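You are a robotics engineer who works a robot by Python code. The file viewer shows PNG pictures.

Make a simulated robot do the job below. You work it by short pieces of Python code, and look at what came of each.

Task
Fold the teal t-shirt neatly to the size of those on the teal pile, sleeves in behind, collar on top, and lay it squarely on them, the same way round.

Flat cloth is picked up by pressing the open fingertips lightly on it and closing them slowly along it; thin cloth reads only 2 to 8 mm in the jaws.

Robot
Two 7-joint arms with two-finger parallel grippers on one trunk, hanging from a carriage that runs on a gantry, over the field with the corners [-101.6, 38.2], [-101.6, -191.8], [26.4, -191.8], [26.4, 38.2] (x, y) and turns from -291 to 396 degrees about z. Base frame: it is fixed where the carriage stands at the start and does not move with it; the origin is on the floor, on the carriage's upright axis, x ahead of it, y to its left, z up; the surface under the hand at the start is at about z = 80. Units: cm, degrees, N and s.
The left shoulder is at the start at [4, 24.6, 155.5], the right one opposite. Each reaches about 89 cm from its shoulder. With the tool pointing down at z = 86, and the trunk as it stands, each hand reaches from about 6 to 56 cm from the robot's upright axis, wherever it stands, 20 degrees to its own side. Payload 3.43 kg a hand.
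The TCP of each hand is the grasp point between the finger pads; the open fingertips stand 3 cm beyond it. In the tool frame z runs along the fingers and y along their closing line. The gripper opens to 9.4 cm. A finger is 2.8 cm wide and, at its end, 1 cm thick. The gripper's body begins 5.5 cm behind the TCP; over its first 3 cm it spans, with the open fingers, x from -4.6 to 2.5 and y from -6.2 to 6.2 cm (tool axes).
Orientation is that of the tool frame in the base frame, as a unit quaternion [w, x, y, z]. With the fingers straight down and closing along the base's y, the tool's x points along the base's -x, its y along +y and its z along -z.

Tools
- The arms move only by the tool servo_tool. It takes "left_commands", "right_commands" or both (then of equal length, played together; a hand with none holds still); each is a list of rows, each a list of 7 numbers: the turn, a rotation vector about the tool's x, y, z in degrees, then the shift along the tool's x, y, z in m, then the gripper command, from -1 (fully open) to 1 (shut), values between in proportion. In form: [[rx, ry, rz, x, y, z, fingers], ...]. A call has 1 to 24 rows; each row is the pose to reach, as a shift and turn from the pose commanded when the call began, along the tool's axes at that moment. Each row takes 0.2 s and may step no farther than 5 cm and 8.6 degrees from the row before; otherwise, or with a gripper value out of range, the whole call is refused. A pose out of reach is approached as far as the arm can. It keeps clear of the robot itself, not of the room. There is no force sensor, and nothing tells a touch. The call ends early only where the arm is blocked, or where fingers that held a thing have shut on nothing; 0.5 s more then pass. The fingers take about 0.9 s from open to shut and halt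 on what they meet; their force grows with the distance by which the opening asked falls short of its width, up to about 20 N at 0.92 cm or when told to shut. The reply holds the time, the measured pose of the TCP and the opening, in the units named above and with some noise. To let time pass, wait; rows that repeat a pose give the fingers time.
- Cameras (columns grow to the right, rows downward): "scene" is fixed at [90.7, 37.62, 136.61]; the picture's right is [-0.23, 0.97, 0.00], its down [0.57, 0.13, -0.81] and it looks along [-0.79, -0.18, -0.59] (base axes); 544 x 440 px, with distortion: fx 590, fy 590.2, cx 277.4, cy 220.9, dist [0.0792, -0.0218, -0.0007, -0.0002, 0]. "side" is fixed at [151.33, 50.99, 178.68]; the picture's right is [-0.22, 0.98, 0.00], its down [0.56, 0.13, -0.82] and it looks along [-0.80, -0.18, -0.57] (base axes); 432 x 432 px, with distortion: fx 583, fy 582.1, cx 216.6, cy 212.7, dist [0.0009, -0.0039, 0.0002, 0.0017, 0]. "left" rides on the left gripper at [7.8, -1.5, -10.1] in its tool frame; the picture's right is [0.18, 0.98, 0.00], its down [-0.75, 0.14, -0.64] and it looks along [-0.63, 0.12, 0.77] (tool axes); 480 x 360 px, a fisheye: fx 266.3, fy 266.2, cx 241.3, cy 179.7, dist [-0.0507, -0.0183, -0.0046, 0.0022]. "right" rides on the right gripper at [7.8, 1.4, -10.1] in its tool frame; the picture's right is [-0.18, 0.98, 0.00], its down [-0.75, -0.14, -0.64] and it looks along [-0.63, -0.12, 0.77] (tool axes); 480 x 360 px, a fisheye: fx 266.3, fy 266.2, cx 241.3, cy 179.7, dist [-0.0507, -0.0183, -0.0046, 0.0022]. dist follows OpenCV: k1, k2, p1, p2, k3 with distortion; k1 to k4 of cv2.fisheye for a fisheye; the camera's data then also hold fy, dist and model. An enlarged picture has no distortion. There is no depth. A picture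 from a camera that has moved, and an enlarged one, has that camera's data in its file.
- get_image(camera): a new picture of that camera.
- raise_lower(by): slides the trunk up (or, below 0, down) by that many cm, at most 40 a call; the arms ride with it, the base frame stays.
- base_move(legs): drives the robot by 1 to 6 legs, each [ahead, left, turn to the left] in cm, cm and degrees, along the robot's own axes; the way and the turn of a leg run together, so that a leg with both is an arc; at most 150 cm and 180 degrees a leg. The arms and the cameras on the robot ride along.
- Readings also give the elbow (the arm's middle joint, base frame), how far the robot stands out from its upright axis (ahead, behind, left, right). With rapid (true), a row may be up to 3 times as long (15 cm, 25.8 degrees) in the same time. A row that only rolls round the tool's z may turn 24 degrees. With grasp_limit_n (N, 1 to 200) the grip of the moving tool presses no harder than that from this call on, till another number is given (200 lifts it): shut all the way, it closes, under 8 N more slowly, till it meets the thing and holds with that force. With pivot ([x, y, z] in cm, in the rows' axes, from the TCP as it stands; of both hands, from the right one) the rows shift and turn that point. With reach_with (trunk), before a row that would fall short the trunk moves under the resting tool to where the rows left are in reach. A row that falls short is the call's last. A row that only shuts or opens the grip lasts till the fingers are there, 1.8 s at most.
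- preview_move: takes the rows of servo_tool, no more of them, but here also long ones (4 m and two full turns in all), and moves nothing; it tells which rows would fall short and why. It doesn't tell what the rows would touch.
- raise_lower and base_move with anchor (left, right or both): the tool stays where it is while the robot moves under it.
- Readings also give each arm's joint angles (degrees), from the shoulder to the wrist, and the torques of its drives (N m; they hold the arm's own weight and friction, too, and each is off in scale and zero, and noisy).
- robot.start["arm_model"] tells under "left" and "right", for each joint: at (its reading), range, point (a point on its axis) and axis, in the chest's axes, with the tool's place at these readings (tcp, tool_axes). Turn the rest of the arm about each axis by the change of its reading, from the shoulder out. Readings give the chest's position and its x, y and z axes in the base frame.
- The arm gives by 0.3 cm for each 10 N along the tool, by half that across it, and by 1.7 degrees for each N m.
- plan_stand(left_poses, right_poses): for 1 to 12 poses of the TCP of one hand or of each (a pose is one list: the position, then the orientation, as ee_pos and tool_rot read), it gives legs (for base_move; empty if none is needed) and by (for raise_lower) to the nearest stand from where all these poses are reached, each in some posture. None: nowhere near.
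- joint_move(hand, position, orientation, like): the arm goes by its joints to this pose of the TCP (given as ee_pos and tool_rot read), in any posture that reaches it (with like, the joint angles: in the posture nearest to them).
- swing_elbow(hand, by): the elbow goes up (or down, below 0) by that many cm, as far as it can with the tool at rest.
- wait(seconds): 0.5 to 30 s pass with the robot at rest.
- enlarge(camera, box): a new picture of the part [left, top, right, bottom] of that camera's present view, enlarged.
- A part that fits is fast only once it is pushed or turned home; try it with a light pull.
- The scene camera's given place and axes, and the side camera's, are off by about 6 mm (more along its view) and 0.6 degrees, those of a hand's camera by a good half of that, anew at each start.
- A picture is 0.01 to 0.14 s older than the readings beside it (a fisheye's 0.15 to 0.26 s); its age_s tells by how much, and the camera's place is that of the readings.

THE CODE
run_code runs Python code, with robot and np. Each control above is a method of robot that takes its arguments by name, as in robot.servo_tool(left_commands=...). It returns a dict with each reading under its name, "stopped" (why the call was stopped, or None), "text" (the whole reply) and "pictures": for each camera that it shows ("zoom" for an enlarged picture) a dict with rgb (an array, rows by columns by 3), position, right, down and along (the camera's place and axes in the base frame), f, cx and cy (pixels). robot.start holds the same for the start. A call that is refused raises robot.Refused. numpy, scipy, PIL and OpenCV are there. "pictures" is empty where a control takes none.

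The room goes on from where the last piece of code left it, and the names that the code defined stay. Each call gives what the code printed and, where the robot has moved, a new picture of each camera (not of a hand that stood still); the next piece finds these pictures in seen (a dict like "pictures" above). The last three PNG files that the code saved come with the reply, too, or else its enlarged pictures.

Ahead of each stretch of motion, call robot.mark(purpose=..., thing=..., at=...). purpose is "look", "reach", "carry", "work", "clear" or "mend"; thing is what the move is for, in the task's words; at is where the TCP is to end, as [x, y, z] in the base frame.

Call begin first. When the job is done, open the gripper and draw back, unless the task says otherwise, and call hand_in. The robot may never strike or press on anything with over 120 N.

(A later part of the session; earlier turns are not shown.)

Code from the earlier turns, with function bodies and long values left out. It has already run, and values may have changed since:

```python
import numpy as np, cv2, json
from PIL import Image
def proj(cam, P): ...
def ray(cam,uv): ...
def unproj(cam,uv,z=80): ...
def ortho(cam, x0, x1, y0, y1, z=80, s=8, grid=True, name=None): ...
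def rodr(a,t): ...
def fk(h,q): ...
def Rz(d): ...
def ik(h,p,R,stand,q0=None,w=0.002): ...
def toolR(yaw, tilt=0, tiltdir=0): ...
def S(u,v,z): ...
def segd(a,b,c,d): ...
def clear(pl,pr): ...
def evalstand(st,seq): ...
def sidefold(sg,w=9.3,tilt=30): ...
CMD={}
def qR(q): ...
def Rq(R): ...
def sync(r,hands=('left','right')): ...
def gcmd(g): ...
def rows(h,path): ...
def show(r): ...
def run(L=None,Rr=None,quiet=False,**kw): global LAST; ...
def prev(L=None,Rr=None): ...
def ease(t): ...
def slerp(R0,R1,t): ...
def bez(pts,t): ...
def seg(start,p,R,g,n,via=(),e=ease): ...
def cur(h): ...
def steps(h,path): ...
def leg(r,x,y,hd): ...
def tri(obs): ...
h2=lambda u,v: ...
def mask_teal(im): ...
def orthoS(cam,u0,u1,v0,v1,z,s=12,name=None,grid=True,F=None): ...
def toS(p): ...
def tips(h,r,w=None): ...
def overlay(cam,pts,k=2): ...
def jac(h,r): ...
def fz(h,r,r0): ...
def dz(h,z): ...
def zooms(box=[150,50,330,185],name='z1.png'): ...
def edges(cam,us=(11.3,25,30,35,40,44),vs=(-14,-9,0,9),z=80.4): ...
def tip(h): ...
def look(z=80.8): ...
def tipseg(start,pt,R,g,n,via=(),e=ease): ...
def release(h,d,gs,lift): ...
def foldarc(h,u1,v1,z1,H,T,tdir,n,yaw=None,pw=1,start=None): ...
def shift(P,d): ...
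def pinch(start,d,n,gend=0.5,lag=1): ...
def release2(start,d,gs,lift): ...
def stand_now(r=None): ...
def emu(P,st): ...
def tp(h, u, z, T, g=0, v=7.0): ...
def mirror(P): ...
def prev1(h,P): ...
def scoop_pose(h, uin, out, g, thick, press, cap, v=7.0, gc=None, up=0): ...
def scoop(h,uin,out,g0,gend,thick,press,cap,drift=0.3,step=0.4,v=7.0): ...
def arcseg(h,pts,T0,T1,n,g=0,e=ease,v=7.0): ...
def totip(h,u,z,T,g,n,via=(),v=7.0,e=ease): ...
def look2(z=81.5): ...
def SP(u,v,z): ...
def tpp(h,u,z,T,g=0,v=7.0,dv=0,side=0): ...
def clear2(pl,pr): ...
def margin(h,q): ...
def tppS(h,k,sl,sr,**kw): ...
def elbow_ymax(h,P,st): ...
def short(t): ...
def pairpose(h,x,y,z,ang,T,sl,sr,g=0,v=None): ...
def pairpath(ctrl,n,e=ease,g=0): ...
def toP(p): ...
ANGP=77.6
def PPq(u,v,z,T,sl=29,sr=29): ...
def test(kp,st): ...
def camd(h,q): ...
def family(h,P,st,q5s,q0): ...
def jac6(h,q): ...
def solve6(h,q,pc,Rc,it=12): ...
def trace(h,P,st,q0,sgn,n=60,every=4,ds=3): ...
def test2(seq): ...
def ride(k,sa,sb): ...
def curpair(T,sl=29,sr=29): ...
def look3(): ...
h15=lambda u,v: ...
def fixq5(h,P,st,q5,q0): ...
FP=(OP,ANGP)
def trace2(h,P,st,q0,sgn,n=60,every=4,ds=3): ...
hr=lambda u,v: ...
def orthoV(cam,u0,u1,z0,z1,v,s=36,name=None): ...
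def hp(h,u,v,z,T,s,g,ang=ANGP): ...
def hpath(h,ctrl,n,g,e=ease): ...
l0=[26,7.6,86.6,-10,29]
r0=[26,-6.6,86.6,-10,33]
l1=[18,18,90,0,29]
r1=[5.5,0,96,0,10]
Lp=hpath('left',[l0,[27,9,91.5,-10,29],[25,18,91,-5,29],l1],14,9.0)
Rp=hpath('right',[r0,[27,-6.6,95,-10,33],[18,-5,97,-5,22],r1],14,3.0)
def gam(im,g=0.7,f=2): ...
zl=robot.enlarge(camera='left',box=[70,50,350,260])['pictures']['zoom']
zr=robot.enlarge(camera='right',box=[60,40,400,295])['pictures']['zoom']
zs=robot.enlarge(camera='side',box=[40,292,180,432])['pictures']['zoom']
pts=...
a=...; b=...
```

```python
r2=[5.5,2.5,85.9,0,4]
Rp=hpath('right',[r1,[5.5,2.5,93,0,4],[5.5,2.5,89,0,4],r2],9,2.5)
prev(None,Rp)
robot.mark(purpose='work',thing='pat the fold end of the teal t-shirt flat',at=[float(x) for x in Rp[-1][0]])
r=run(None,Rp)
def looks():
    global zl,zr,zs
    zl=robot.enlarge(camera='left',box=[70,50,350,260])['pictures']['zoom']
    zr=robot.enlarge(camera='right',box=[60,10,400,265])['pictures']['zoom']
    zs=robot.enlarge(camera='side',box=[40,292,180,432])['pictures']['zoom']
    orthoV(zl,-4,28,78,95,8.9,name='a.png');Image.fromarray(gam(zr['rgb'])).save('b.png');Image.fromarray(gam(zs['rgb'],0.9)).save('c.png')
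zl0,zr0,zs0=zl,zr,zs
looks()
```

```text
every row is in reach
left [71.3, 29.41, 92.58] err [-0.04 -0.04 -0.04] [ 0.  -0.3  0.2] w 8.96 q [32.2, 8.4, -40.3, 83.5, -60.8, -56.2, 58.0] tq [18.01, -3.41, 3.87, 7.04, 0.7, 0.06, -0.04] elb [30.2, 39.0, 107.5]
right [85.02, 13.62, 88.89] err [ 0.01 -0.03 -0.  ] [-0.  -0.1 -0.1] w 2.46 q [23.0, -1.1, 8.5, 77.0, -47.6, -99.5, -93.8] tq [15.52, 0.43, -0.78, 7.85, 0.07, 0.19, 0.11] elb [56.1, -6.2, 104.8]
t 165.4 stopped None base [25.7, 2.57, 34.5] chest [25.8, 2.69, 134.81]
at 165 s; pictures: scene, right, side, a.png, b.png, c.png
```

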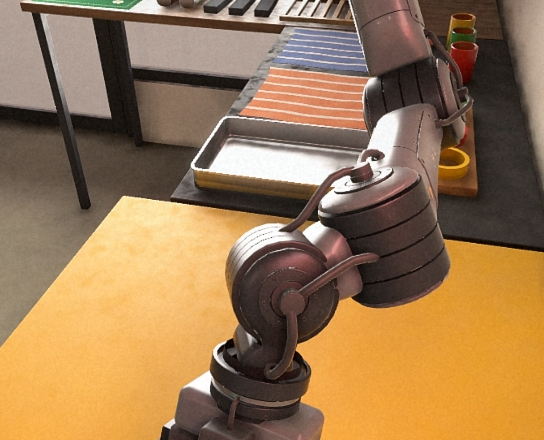

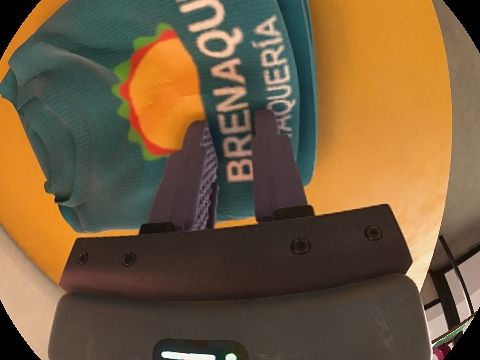

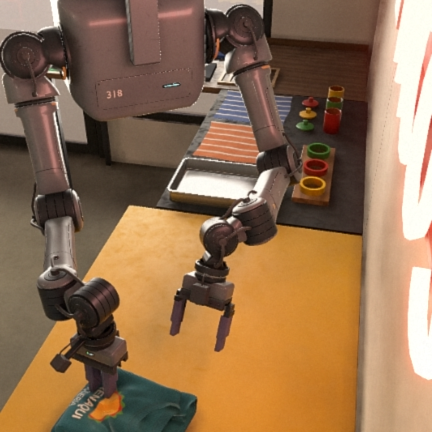

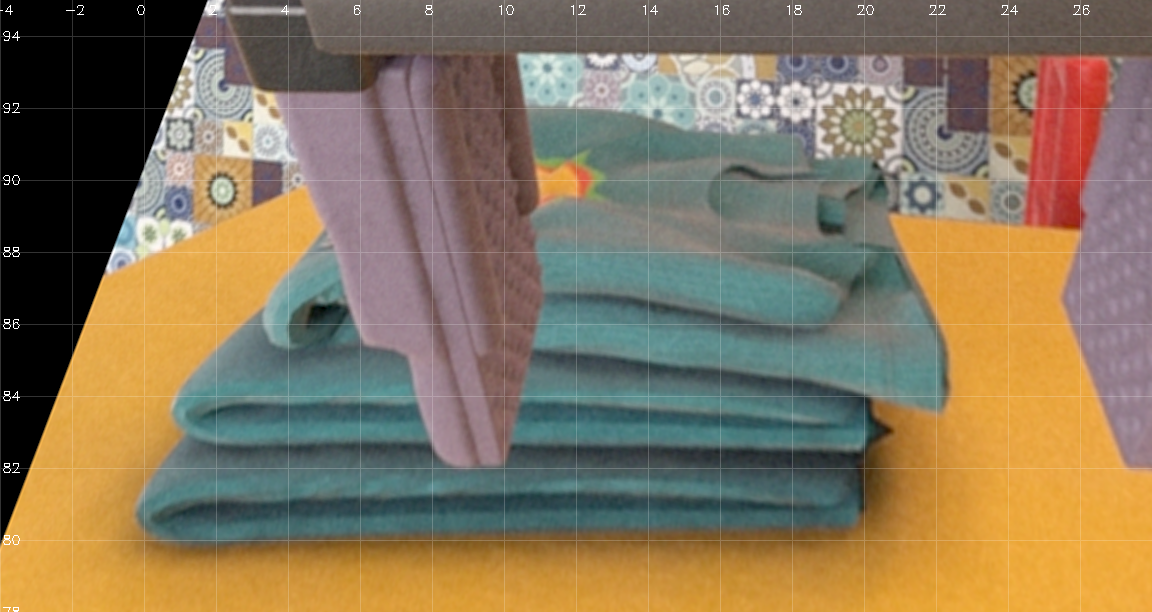

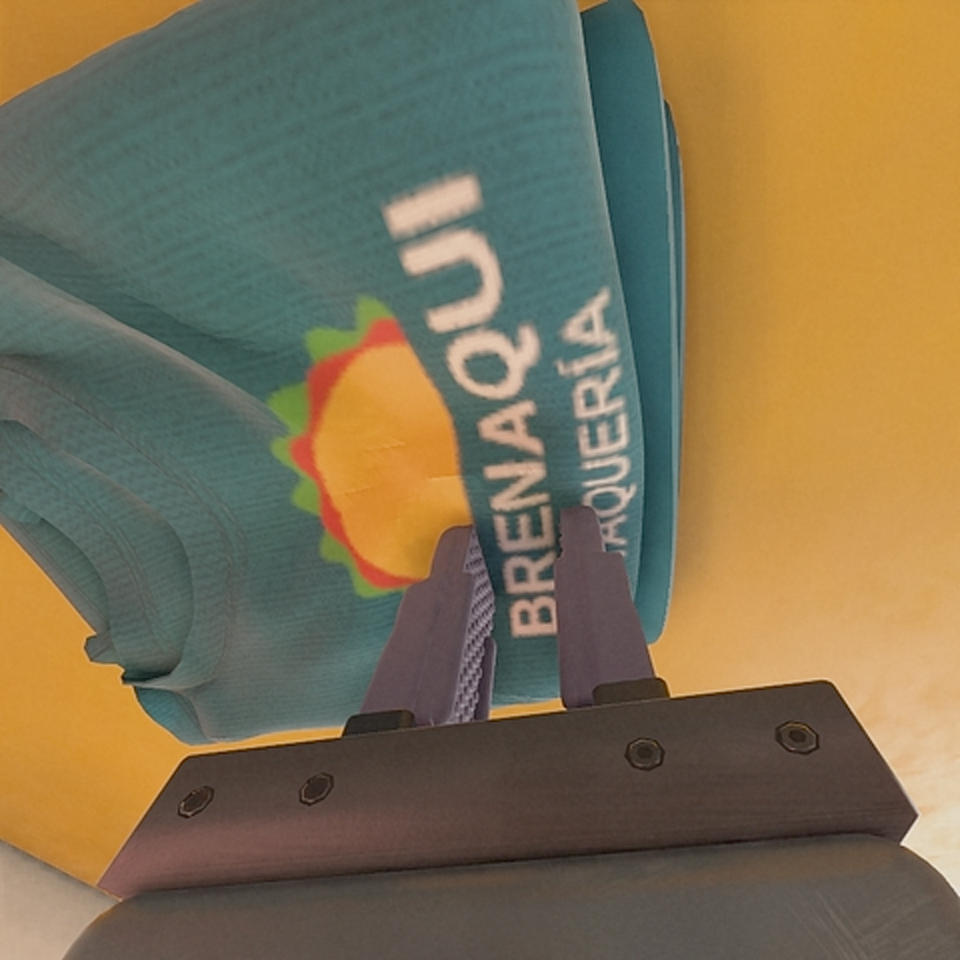

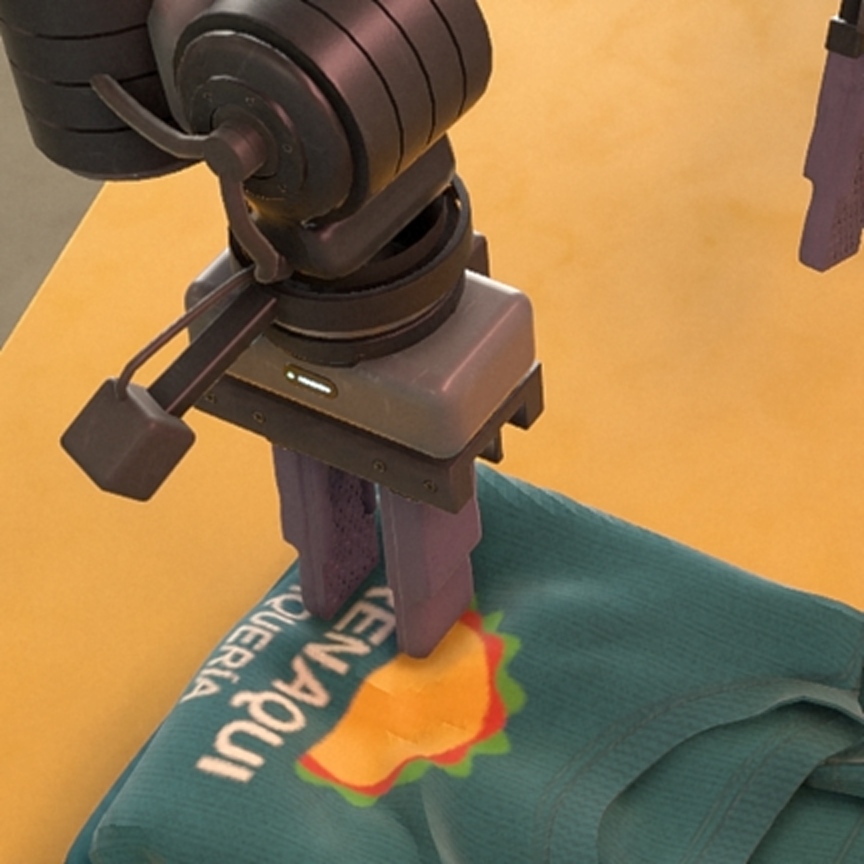

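```python
r3=[5.0,-4.8,92.5,0,4]
Rp=hpath('right',[r2,[5.5,2.5,93,0,4],[5.3,0,94,0,4],r3],8,2.5)
robot.mark(purpose='work',thing='pat the fold end of the teal t-shirt flat',at=[float(x) for x in Rp[-1][0]])
r=run(None,Rp)
looks()
```

```text
left [71.28, 29.42, 92.57] err [-0.06 -0.03 -0.05] [ 0.  -0.3  0.2] w 8.96 q [32.2, 8.4, -40.3, 83.5, -60.8, -56.2, 58.0] tq [18.14, -4.19, 4.08, 7.0, 0.65, 0.06, -0.07] elb [30.2, 39.0, 107.5]
right [92.08, 11.56, 95.54] err [ 0.05 -0.03  0.05] [-0.  -0.1 -0.1] w 2.5 q [33.8, 0.0, 16.8, 71.7, -47.3, -105.7, -101.7] tq [18.57, 1.29, -1.21, 8.57, -0.03, 0.14, 0.08] elb [61.1, -4.1, 108.3]
t 167.5 stopped None base [25.7, 2.57, 34.5] chest [25.79, 2.7, 134.81]
at 167 s; pictures: scene, right, side, a.png, b.png, c.png
```

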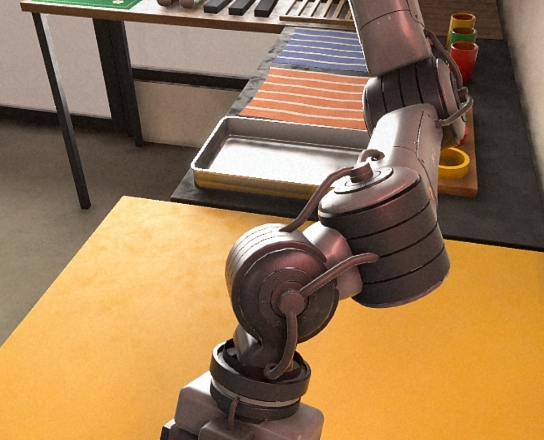

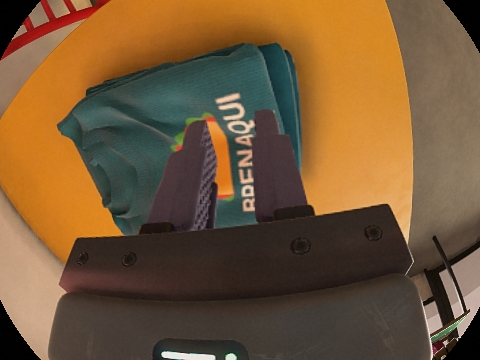

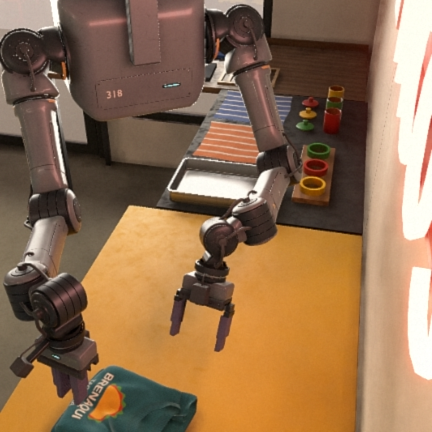

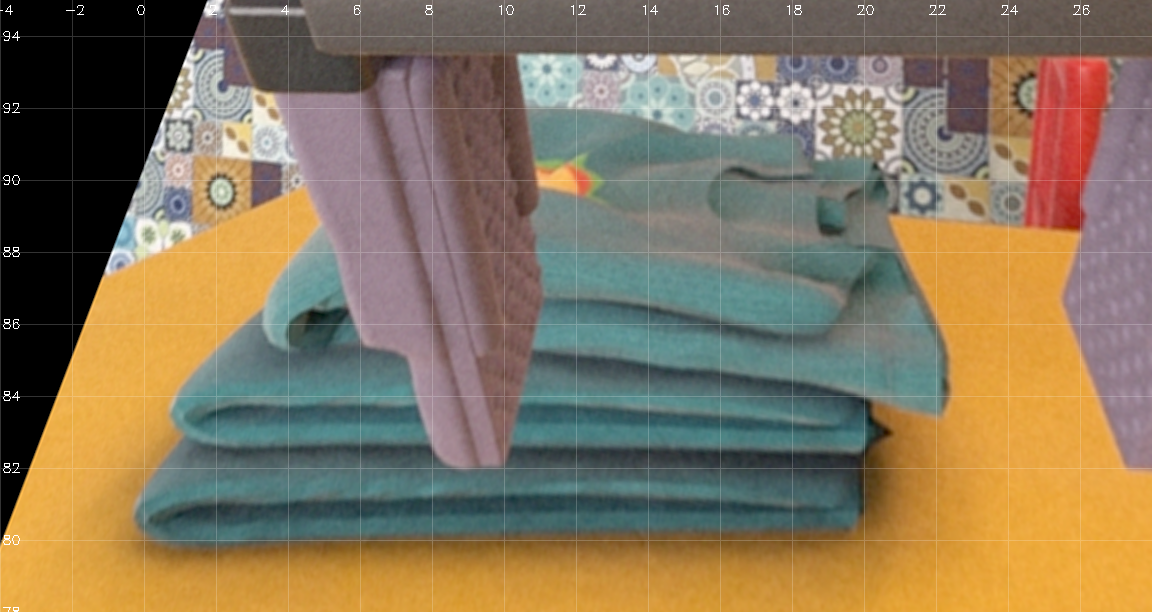

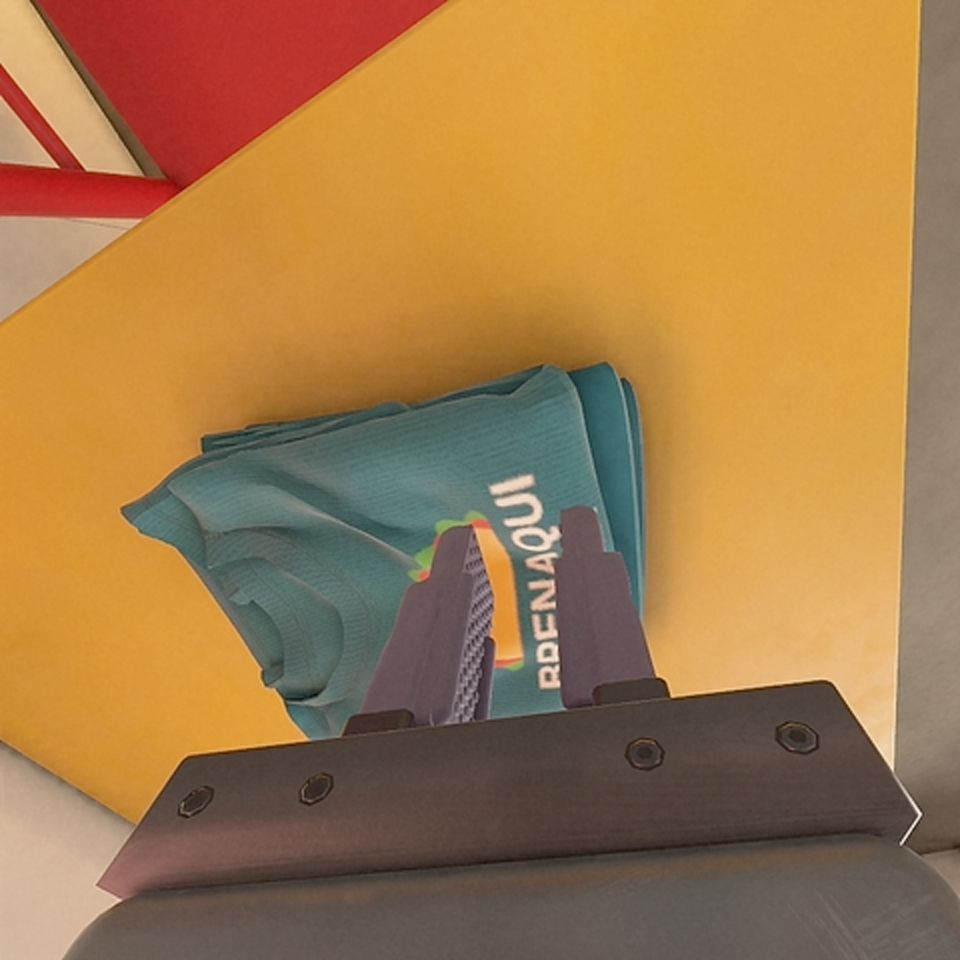

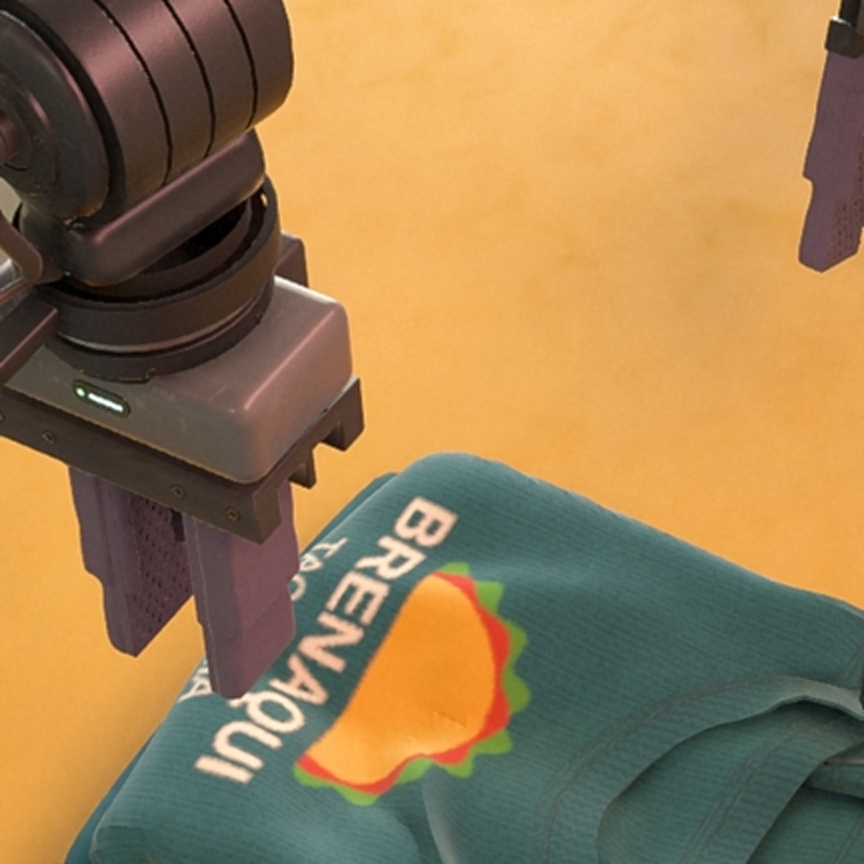

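```python
r4=[6.6,-5.2,85.5,0,4]
Rp=hpath('right',[r3,[6.6,-5.2,91,0,4],[6.6,-5.2,88,0,4],r4],8,4.4)
r5=[7.5,-3,95,0,6]
Rp2=hpath('right',[r4,[6.6,-5.2,91,0,4],[6.8,-5,94,0,4],r5],7,4.4)
prev(None,Rp+Rp2)
robot.mark(purpose='work',thing='pat the fold end of the teal t-shirt flat',at=[float(x) for x in Rp[-1][0]])
r=run(None,Rp)
looks()
```

```text
every row is in reach
left [71.32, 29.42, 92.58] err [-0.02 -0.03 -0.04] [ 0.  -0.3  0.2] w 8.96 q [32.2, 8.4, -40.3, 83.5, -60.8, -56.2, 58.0] tq [18.15, -3.32, 3.86, 7.0, 0.69, 0.08, -0.09] elb [30.2, 39.0, 107.5]
right [92.78, 13.06, 88.61] err [ 0.02 -0.01  0.12] [-0.  -0.1 -0.1] w 4.38 q [34.7, 6.5, 4.9, 58.2, -42.9, -90.1, -98.0] tq [17.63, 2.3, 0.15, 7.83, 0.04, 0.16, 0.1] elb [63.2, -6.6, 108.9]
t 169.5 stopped None base [25.7, 2.57, 34.5] chest [25.81, 2.7, 134.81]
at 170 s; pictures: scene, right, side, a.png, b.png, c.png
```

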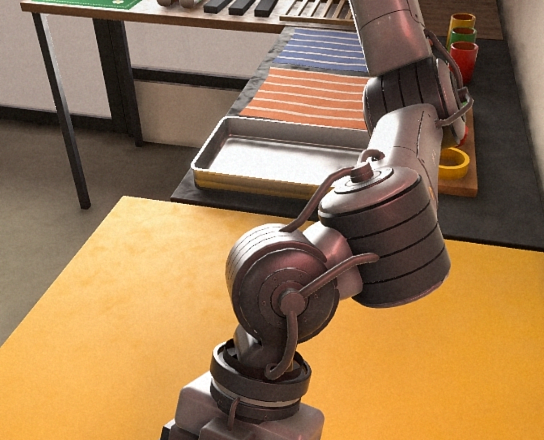

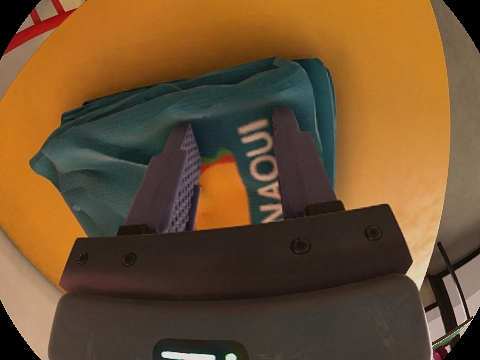

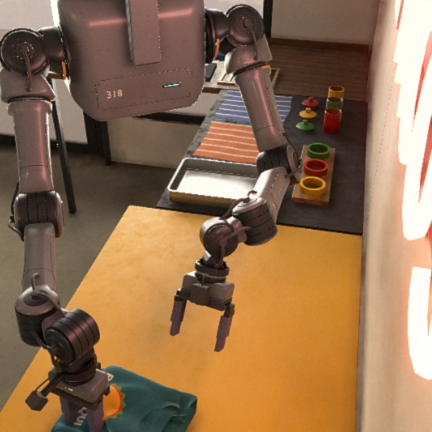

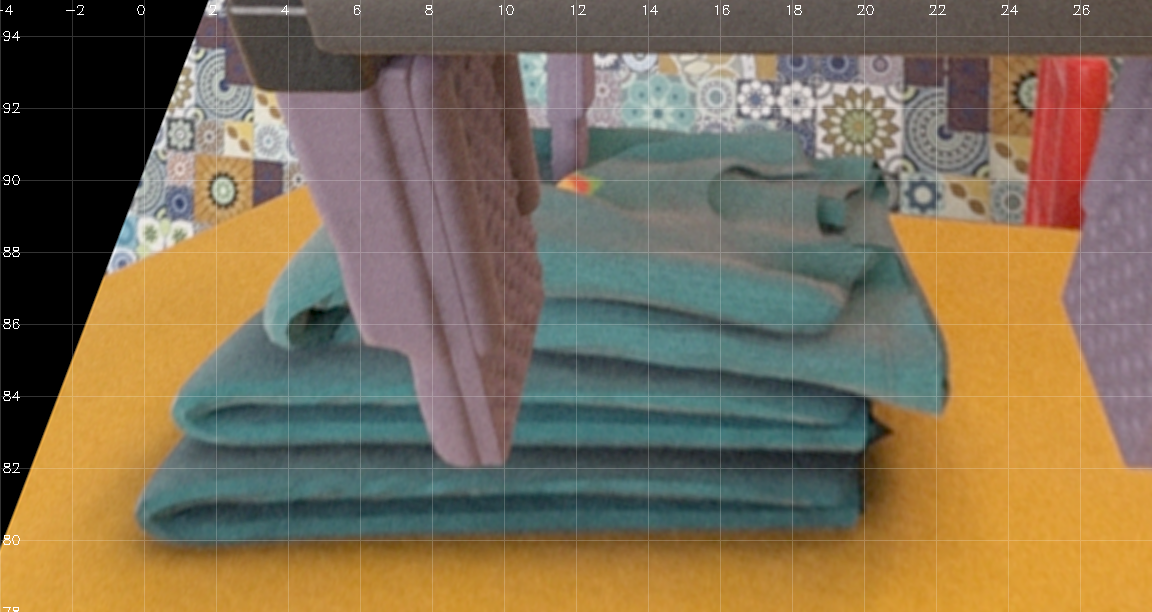

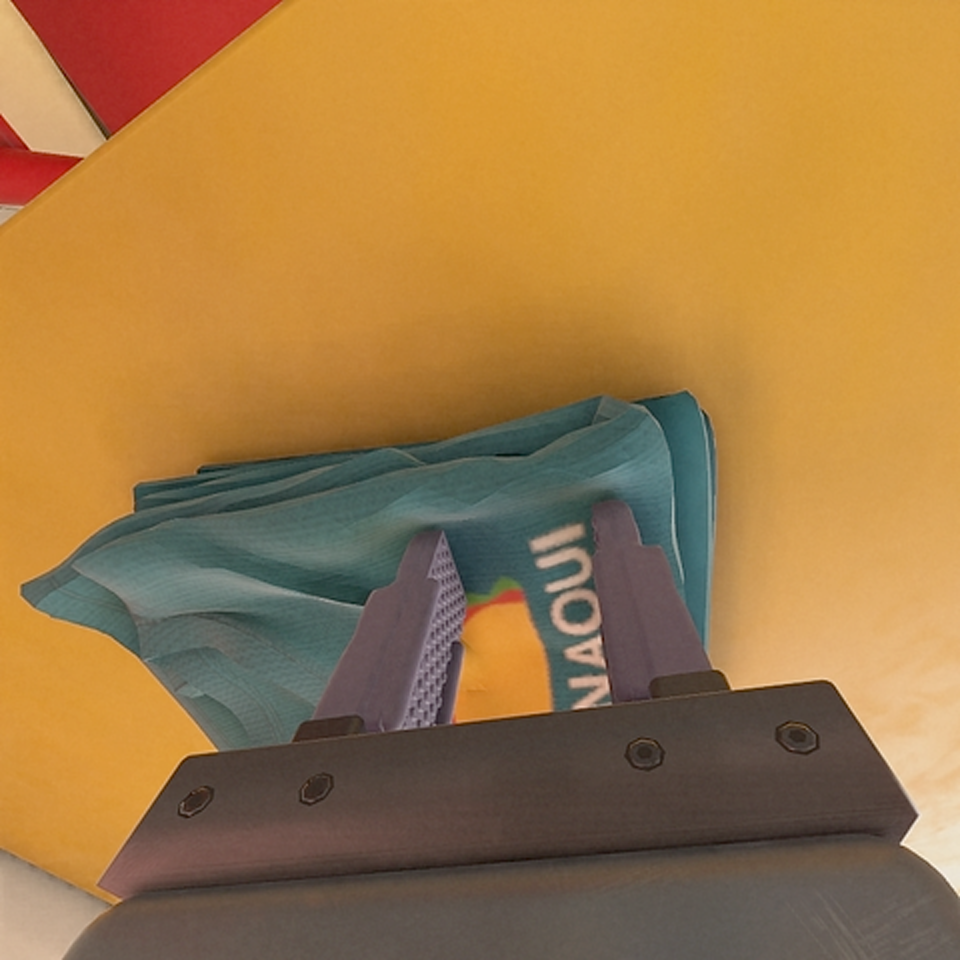

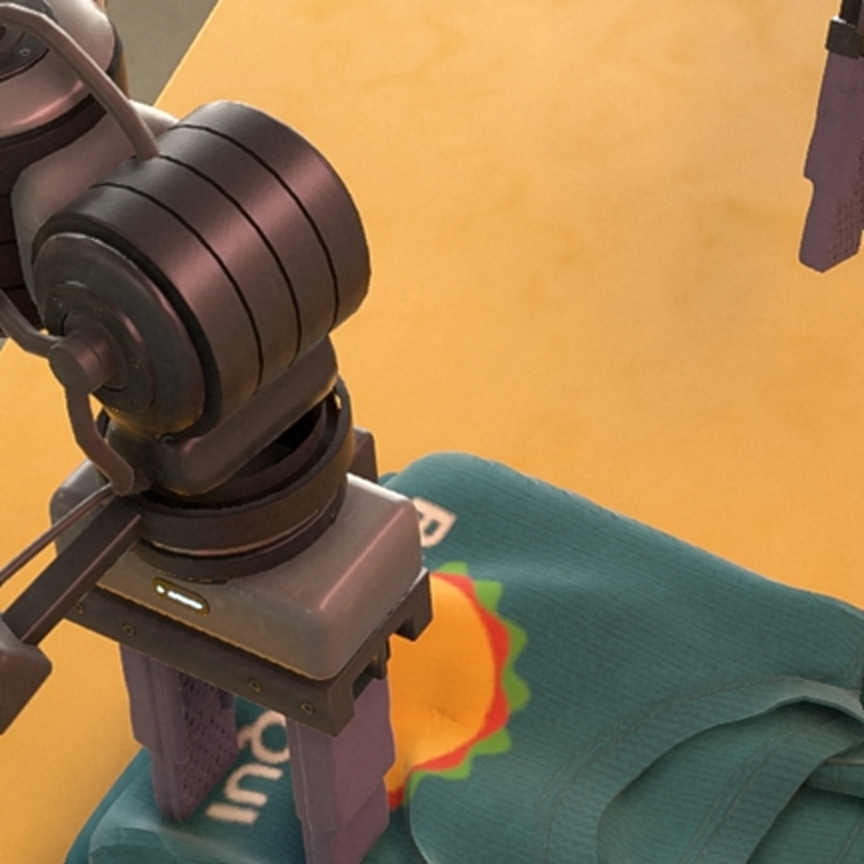

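```python
r5=[11.5,4,98,0,8]
Rp2=hpath('right',[r4,[6.6,-5.2,92,0,4],[8,-3,97,0,6],r5],10,9.4)
for i in range(4): Rp2[i]=(Rp2[i][0],Rp2[i][1],4.4)
prev(None,Rp2)
robot.mark(purpose='clear',thing='folded teal t-shirt on the teal pile',at=[float(x) for x in Rp2[-1][0]])
r=run(None,Rp2)
looks()
a=orthoS(zr,-5,28,-14,14,86,s=24,F=FP); b=orthoS(zr,-5,28,-14,14,83.3,s=24,F=FP)
Image.fromarray(gam(np.hstack([a,b]),0.7,1)).save('b.png')
print(toP(zr['position']),zr['position'])
```

```text
every row is in reach
left [71.3, 29.4, 92.58] err [-0.04 -0.05 -0.04] [ 0.  -0.3  0.2] w 8.96 q [32.2, 8.4, -40.3, 83.5, -60.8, -56.2, 58.0] tq [17.57, -2.8, 3.74, 7.22, 0.8, 0.07, -0.08] elb [30.2, 39.0, 107.5]
right [84.61, 19.84, 100.94] err [-0.02 -0.04 -0.03] [ 0.2 -0.1 -0. ] w 9.34 q [31.8, -9.7, 7.8, 83.0, -46.6, -115.0, -92.8] tq [18.77, -2.97, -1.91, 7.69, 0.16, 0.13, 0.02] elb [56.7, 0.4, 108.0]
t 172.1 stopped None base [25.7, 2.57, 34.5] chest [25.8, 2.7, 134.81]
[ 9.95206385 -1.79285748] [ 90.36  17.03 112.07]
at 172 s; pictures: scene, right, side, a.png, c.png, b.png
```

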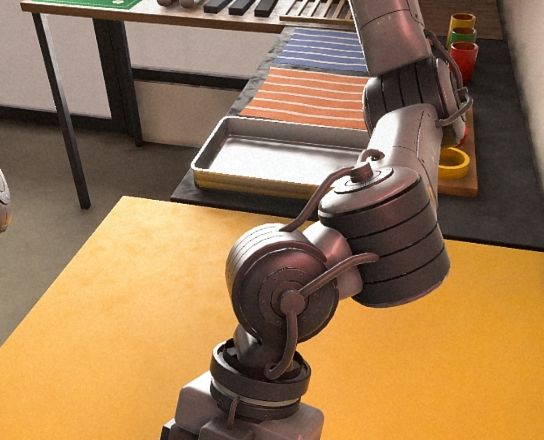

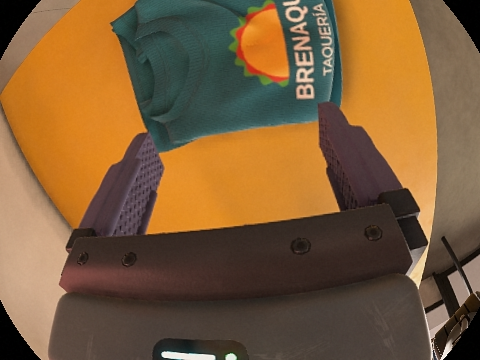

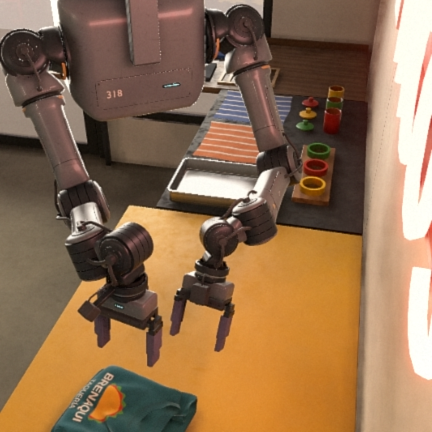

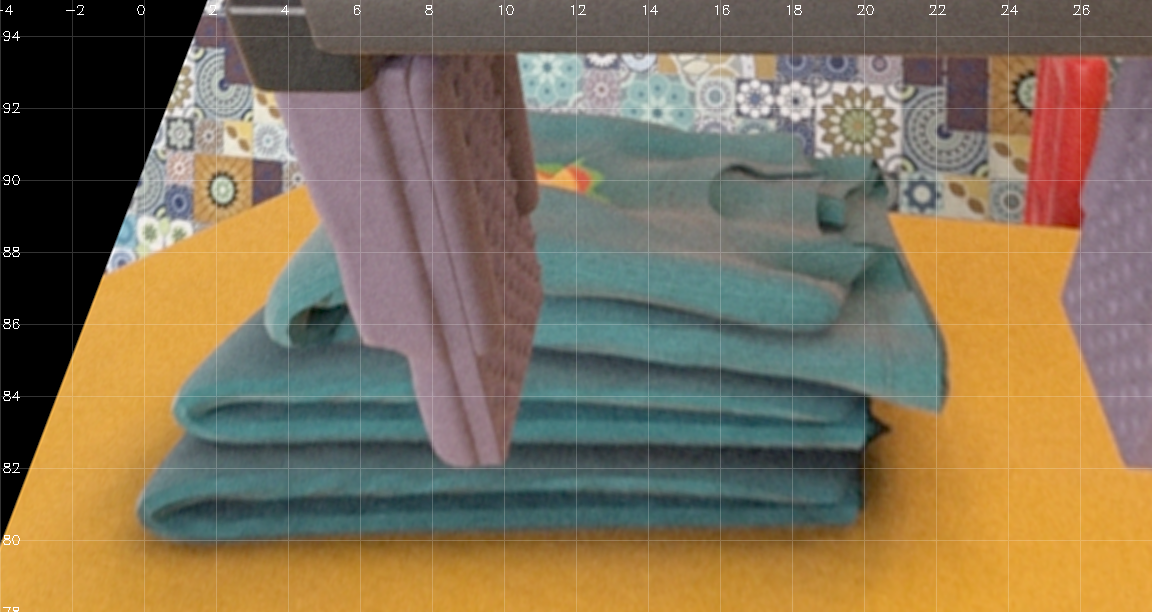

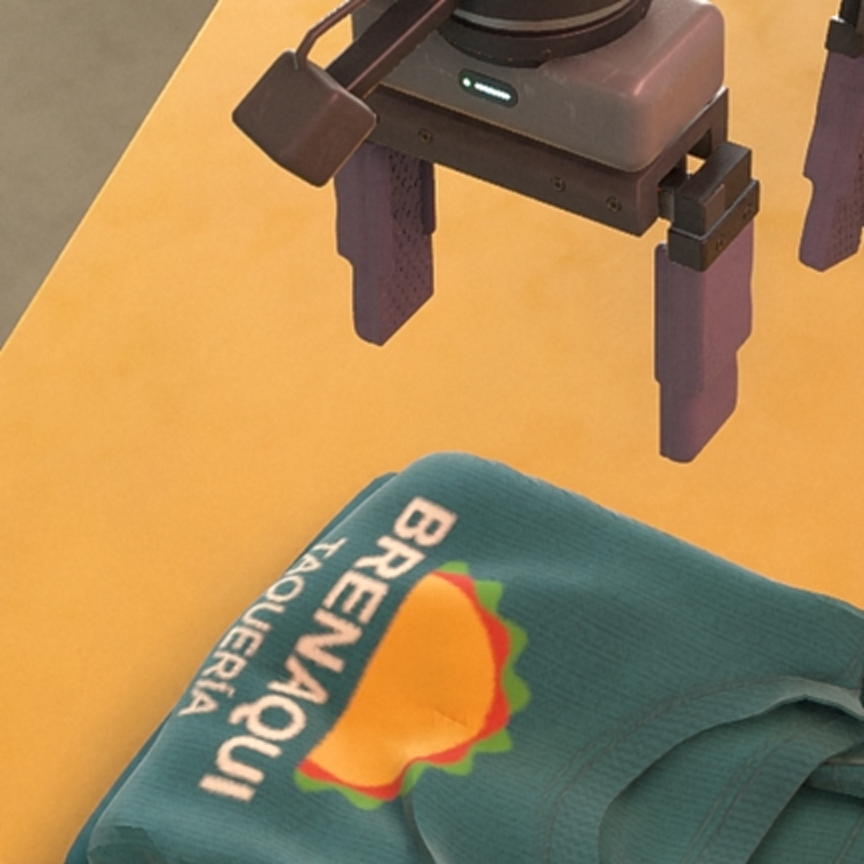

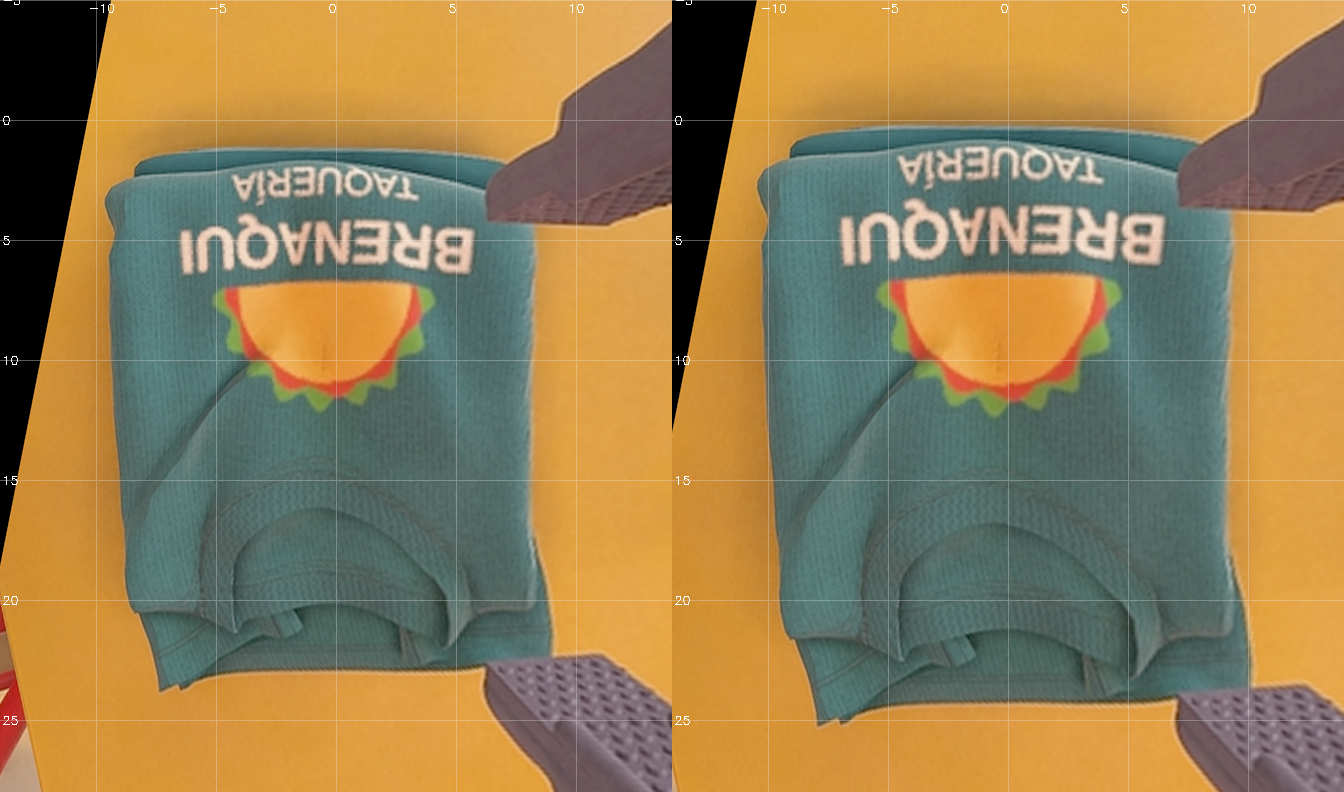

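```python
def fromo(u,v,z=86): return proj(zr,SP(u,v,z)[None])[0]
def ov(px,py): return fromo(py/24-5,px/24-14)
pts={'Btop':((457,513),(471,274)),'Bbot':((417,497),(474,230)),'Ibot':((199,785),(179,231)),'Itop':((246,802),(182,274)),'taco near':((437,573),(411,282)),'taco far':((305,762),(238,288)),'Abot':((178,712),(232,173)),'Tbot':((305,547),(405,177)),'g1':((529,679),(320,412)),'g2':((527,641),(359,408)),'g3':((511,749),(283,404)),'g4':((507,596),(394,388)),'g5':((469,773),(251,377))}
for n,(a,b) in pts.items():
    p,e=tri([(zs,np.array(a)/2),(zr,ov(*b))])
    print(n,np.round(toP(p),2),np.round(p[2],2),e)
zs2=robot.enlarge(camera='side',box=[45,272,205,432])['pictures']['zoom']
Image.fromarray(gam(zs2['rgb'],0.8)).save('c.png')
zl2=robot.enlarge(camera='left',box=[130,90,290,210])['pictures']['zoom']
Image.fromarray(gam(zl2['rgb'],0.8)).save('a.png')
```

```text
Btop [6.8  4.83] 88.81 [0.01, 0.01]
Bbot [5.1  5.05] 88.45 [0.02, 0.02]
Ibot [ 5.  -6.2] 87.91 [0.01, 0.01]
Itop [ 6.64 -6.09] 87.94 [0.04, 0.04]
taco near [7.16 2.8 ] 88.34 [0.17, 0.17]
taco far [ 7.13 -3.97] 87.47 [0.03, 0.03]
Abot [ 2.66 -4.19] 87.53 [0.0, 0.0]
Tbot [2.73 2.5 ] 87.68 [0.15, 0.15]
g1 [12.24 -0.43] 89.66 [0.56, 0.56]
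g2 [11.85  0.72] 89.99 [0.24, 0.24]
g3 [12.16 -1.74] 87.94 [0.64, 0.64]
g4 [10.93  1.64] 90.69 [0.03, 0.03]
g5 [11.26 -2.92] 87.8 [0.79, 0.79]
at 172 s; pictures: c.png, a.png
```

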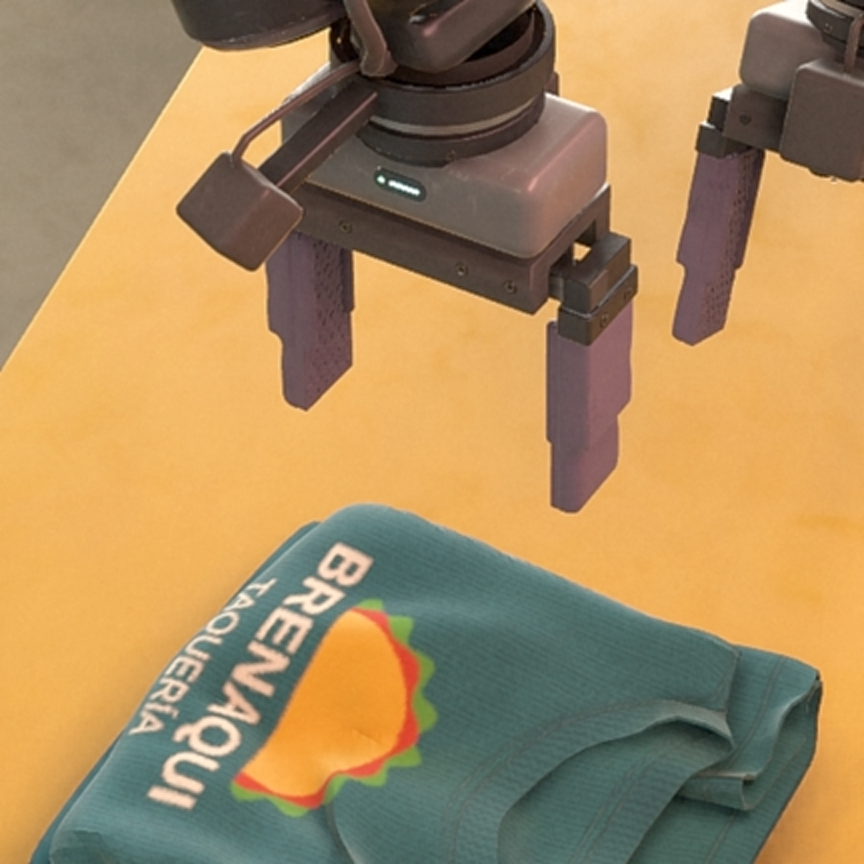

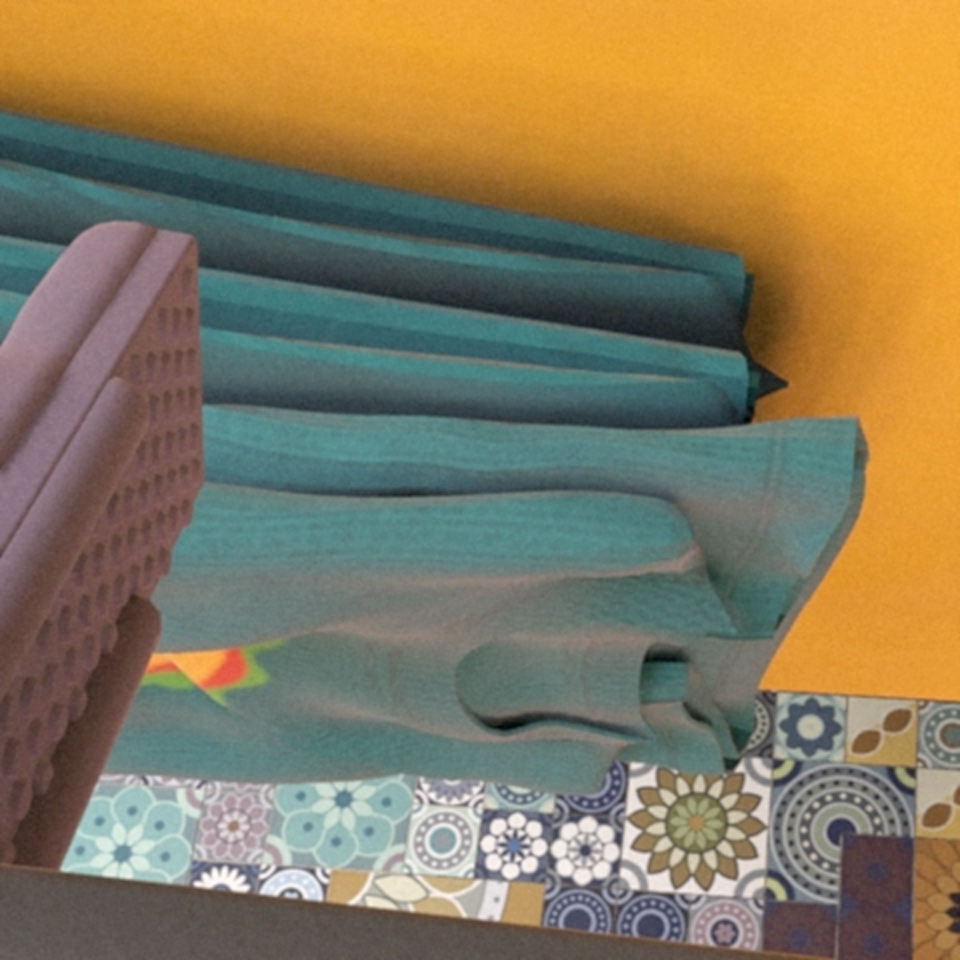

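```python
r6=[6.5,5.6,85.3,0,0]
Rp=hpath('right',[r5,[6.5,5.6,95,0,2],[6.5,5.6,90,0,0],r6],11,3.2)
r7=[6.0,-1,99,0,10]
Rp2=hpath('right',[r6,[6.5,5.6,92,0,0],[6.5,4,97,0,4],r7],10,9.4)
for i in range(4): Rp2[i]=(Rp2[i][0],Rp2[i][1],3.2)
prev(None,Rp+Rp2)
robot.mark(purpose='work',thing='pat the fold end of the teal t-shirt flat',at=[float(x) for x in Rp[-1][0]])
r=run(None,Rp)
if not r['stopped']:
    robot.mark(purpose='clear',thing='folded teal t-shirt on the teal pile',at=[float(x) for x in Rp2[-1][0]])
    r=run(None,Rp2)
looks()
a=orthoS(zr,-5,28,-14,14,86,s=24,F=FP); b=orthoS(zr,-5,28,-14,14,83.3,s=24,F=FP)
Image.fromarray(gam(np.hstack([a,b]),0.7,1)).save('b.png')
print(toP(zr['position']),zr['position'])
```

```text
every row is in reach
left [71.32, 29.42, 92.59] err [-0.02 -0.03 -0.03] [ 0.  -0.4  0.2] w 8.96 q [32.2, 8.4, -40.3, 83.5, -60.7, -56.2, 58.0] tq [17.82, -3.12, 3.63, 7.03, 0.78, 0.11, -0.1] elb [30.2, 39.0, 107.5]
right [82.46, 15.27, 88.43] err [0.06 0.02 0.13] [ 0.2 -0.1 -0. ] w 3.14 q [21.1, -4.6, 8.2, 78.8, -38.7, -101.4, -101.3] tq [13.78, -0.54, -1.21, 7.3, 0.07, 0.17, 0.11] elb [54.1, -5.1, 104.4]
t 174.6 stopped None base [25.7, 2.57, 34.5] chest [25.81, 2.7, 134.83]
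left [71.29, 29.41, 92.55] err [-0.05 -0.04 -0.07] [ 0.  -0.3  0.2] w 8.96 q [32.2, 8.5, -40.4, 83.4, -60.5, -56.1, 57.8] tq [17.97, -3.31, 3.92, 7.18, 0.68, 0.05, -0.03] elb [30.2, 39.0, 107.6]
right [88.25, 13.43, 101.9] err [ 0.02 -0.02 -0.05] [-0.2  0.1 -0.1] w 9.34 q [29.3, -3.5, 9.2, 89.0, -36.4, -114.2, -107.3] tq [17.44, -0.58, -1.44, 8.3, 0.1, 0.18, 0.09] elb [58.0, -3.3, 106.9]
t 177.0 stopped None base [25.7, 2.57, 34.5] chest [25.78, 2.7, 134.88]
[ 4.55648869 -6.3579718 ] [ 93.66  10.78 113.23]
at 177 s; pictures: scene, right, side, a.png, c.png, b.png
```

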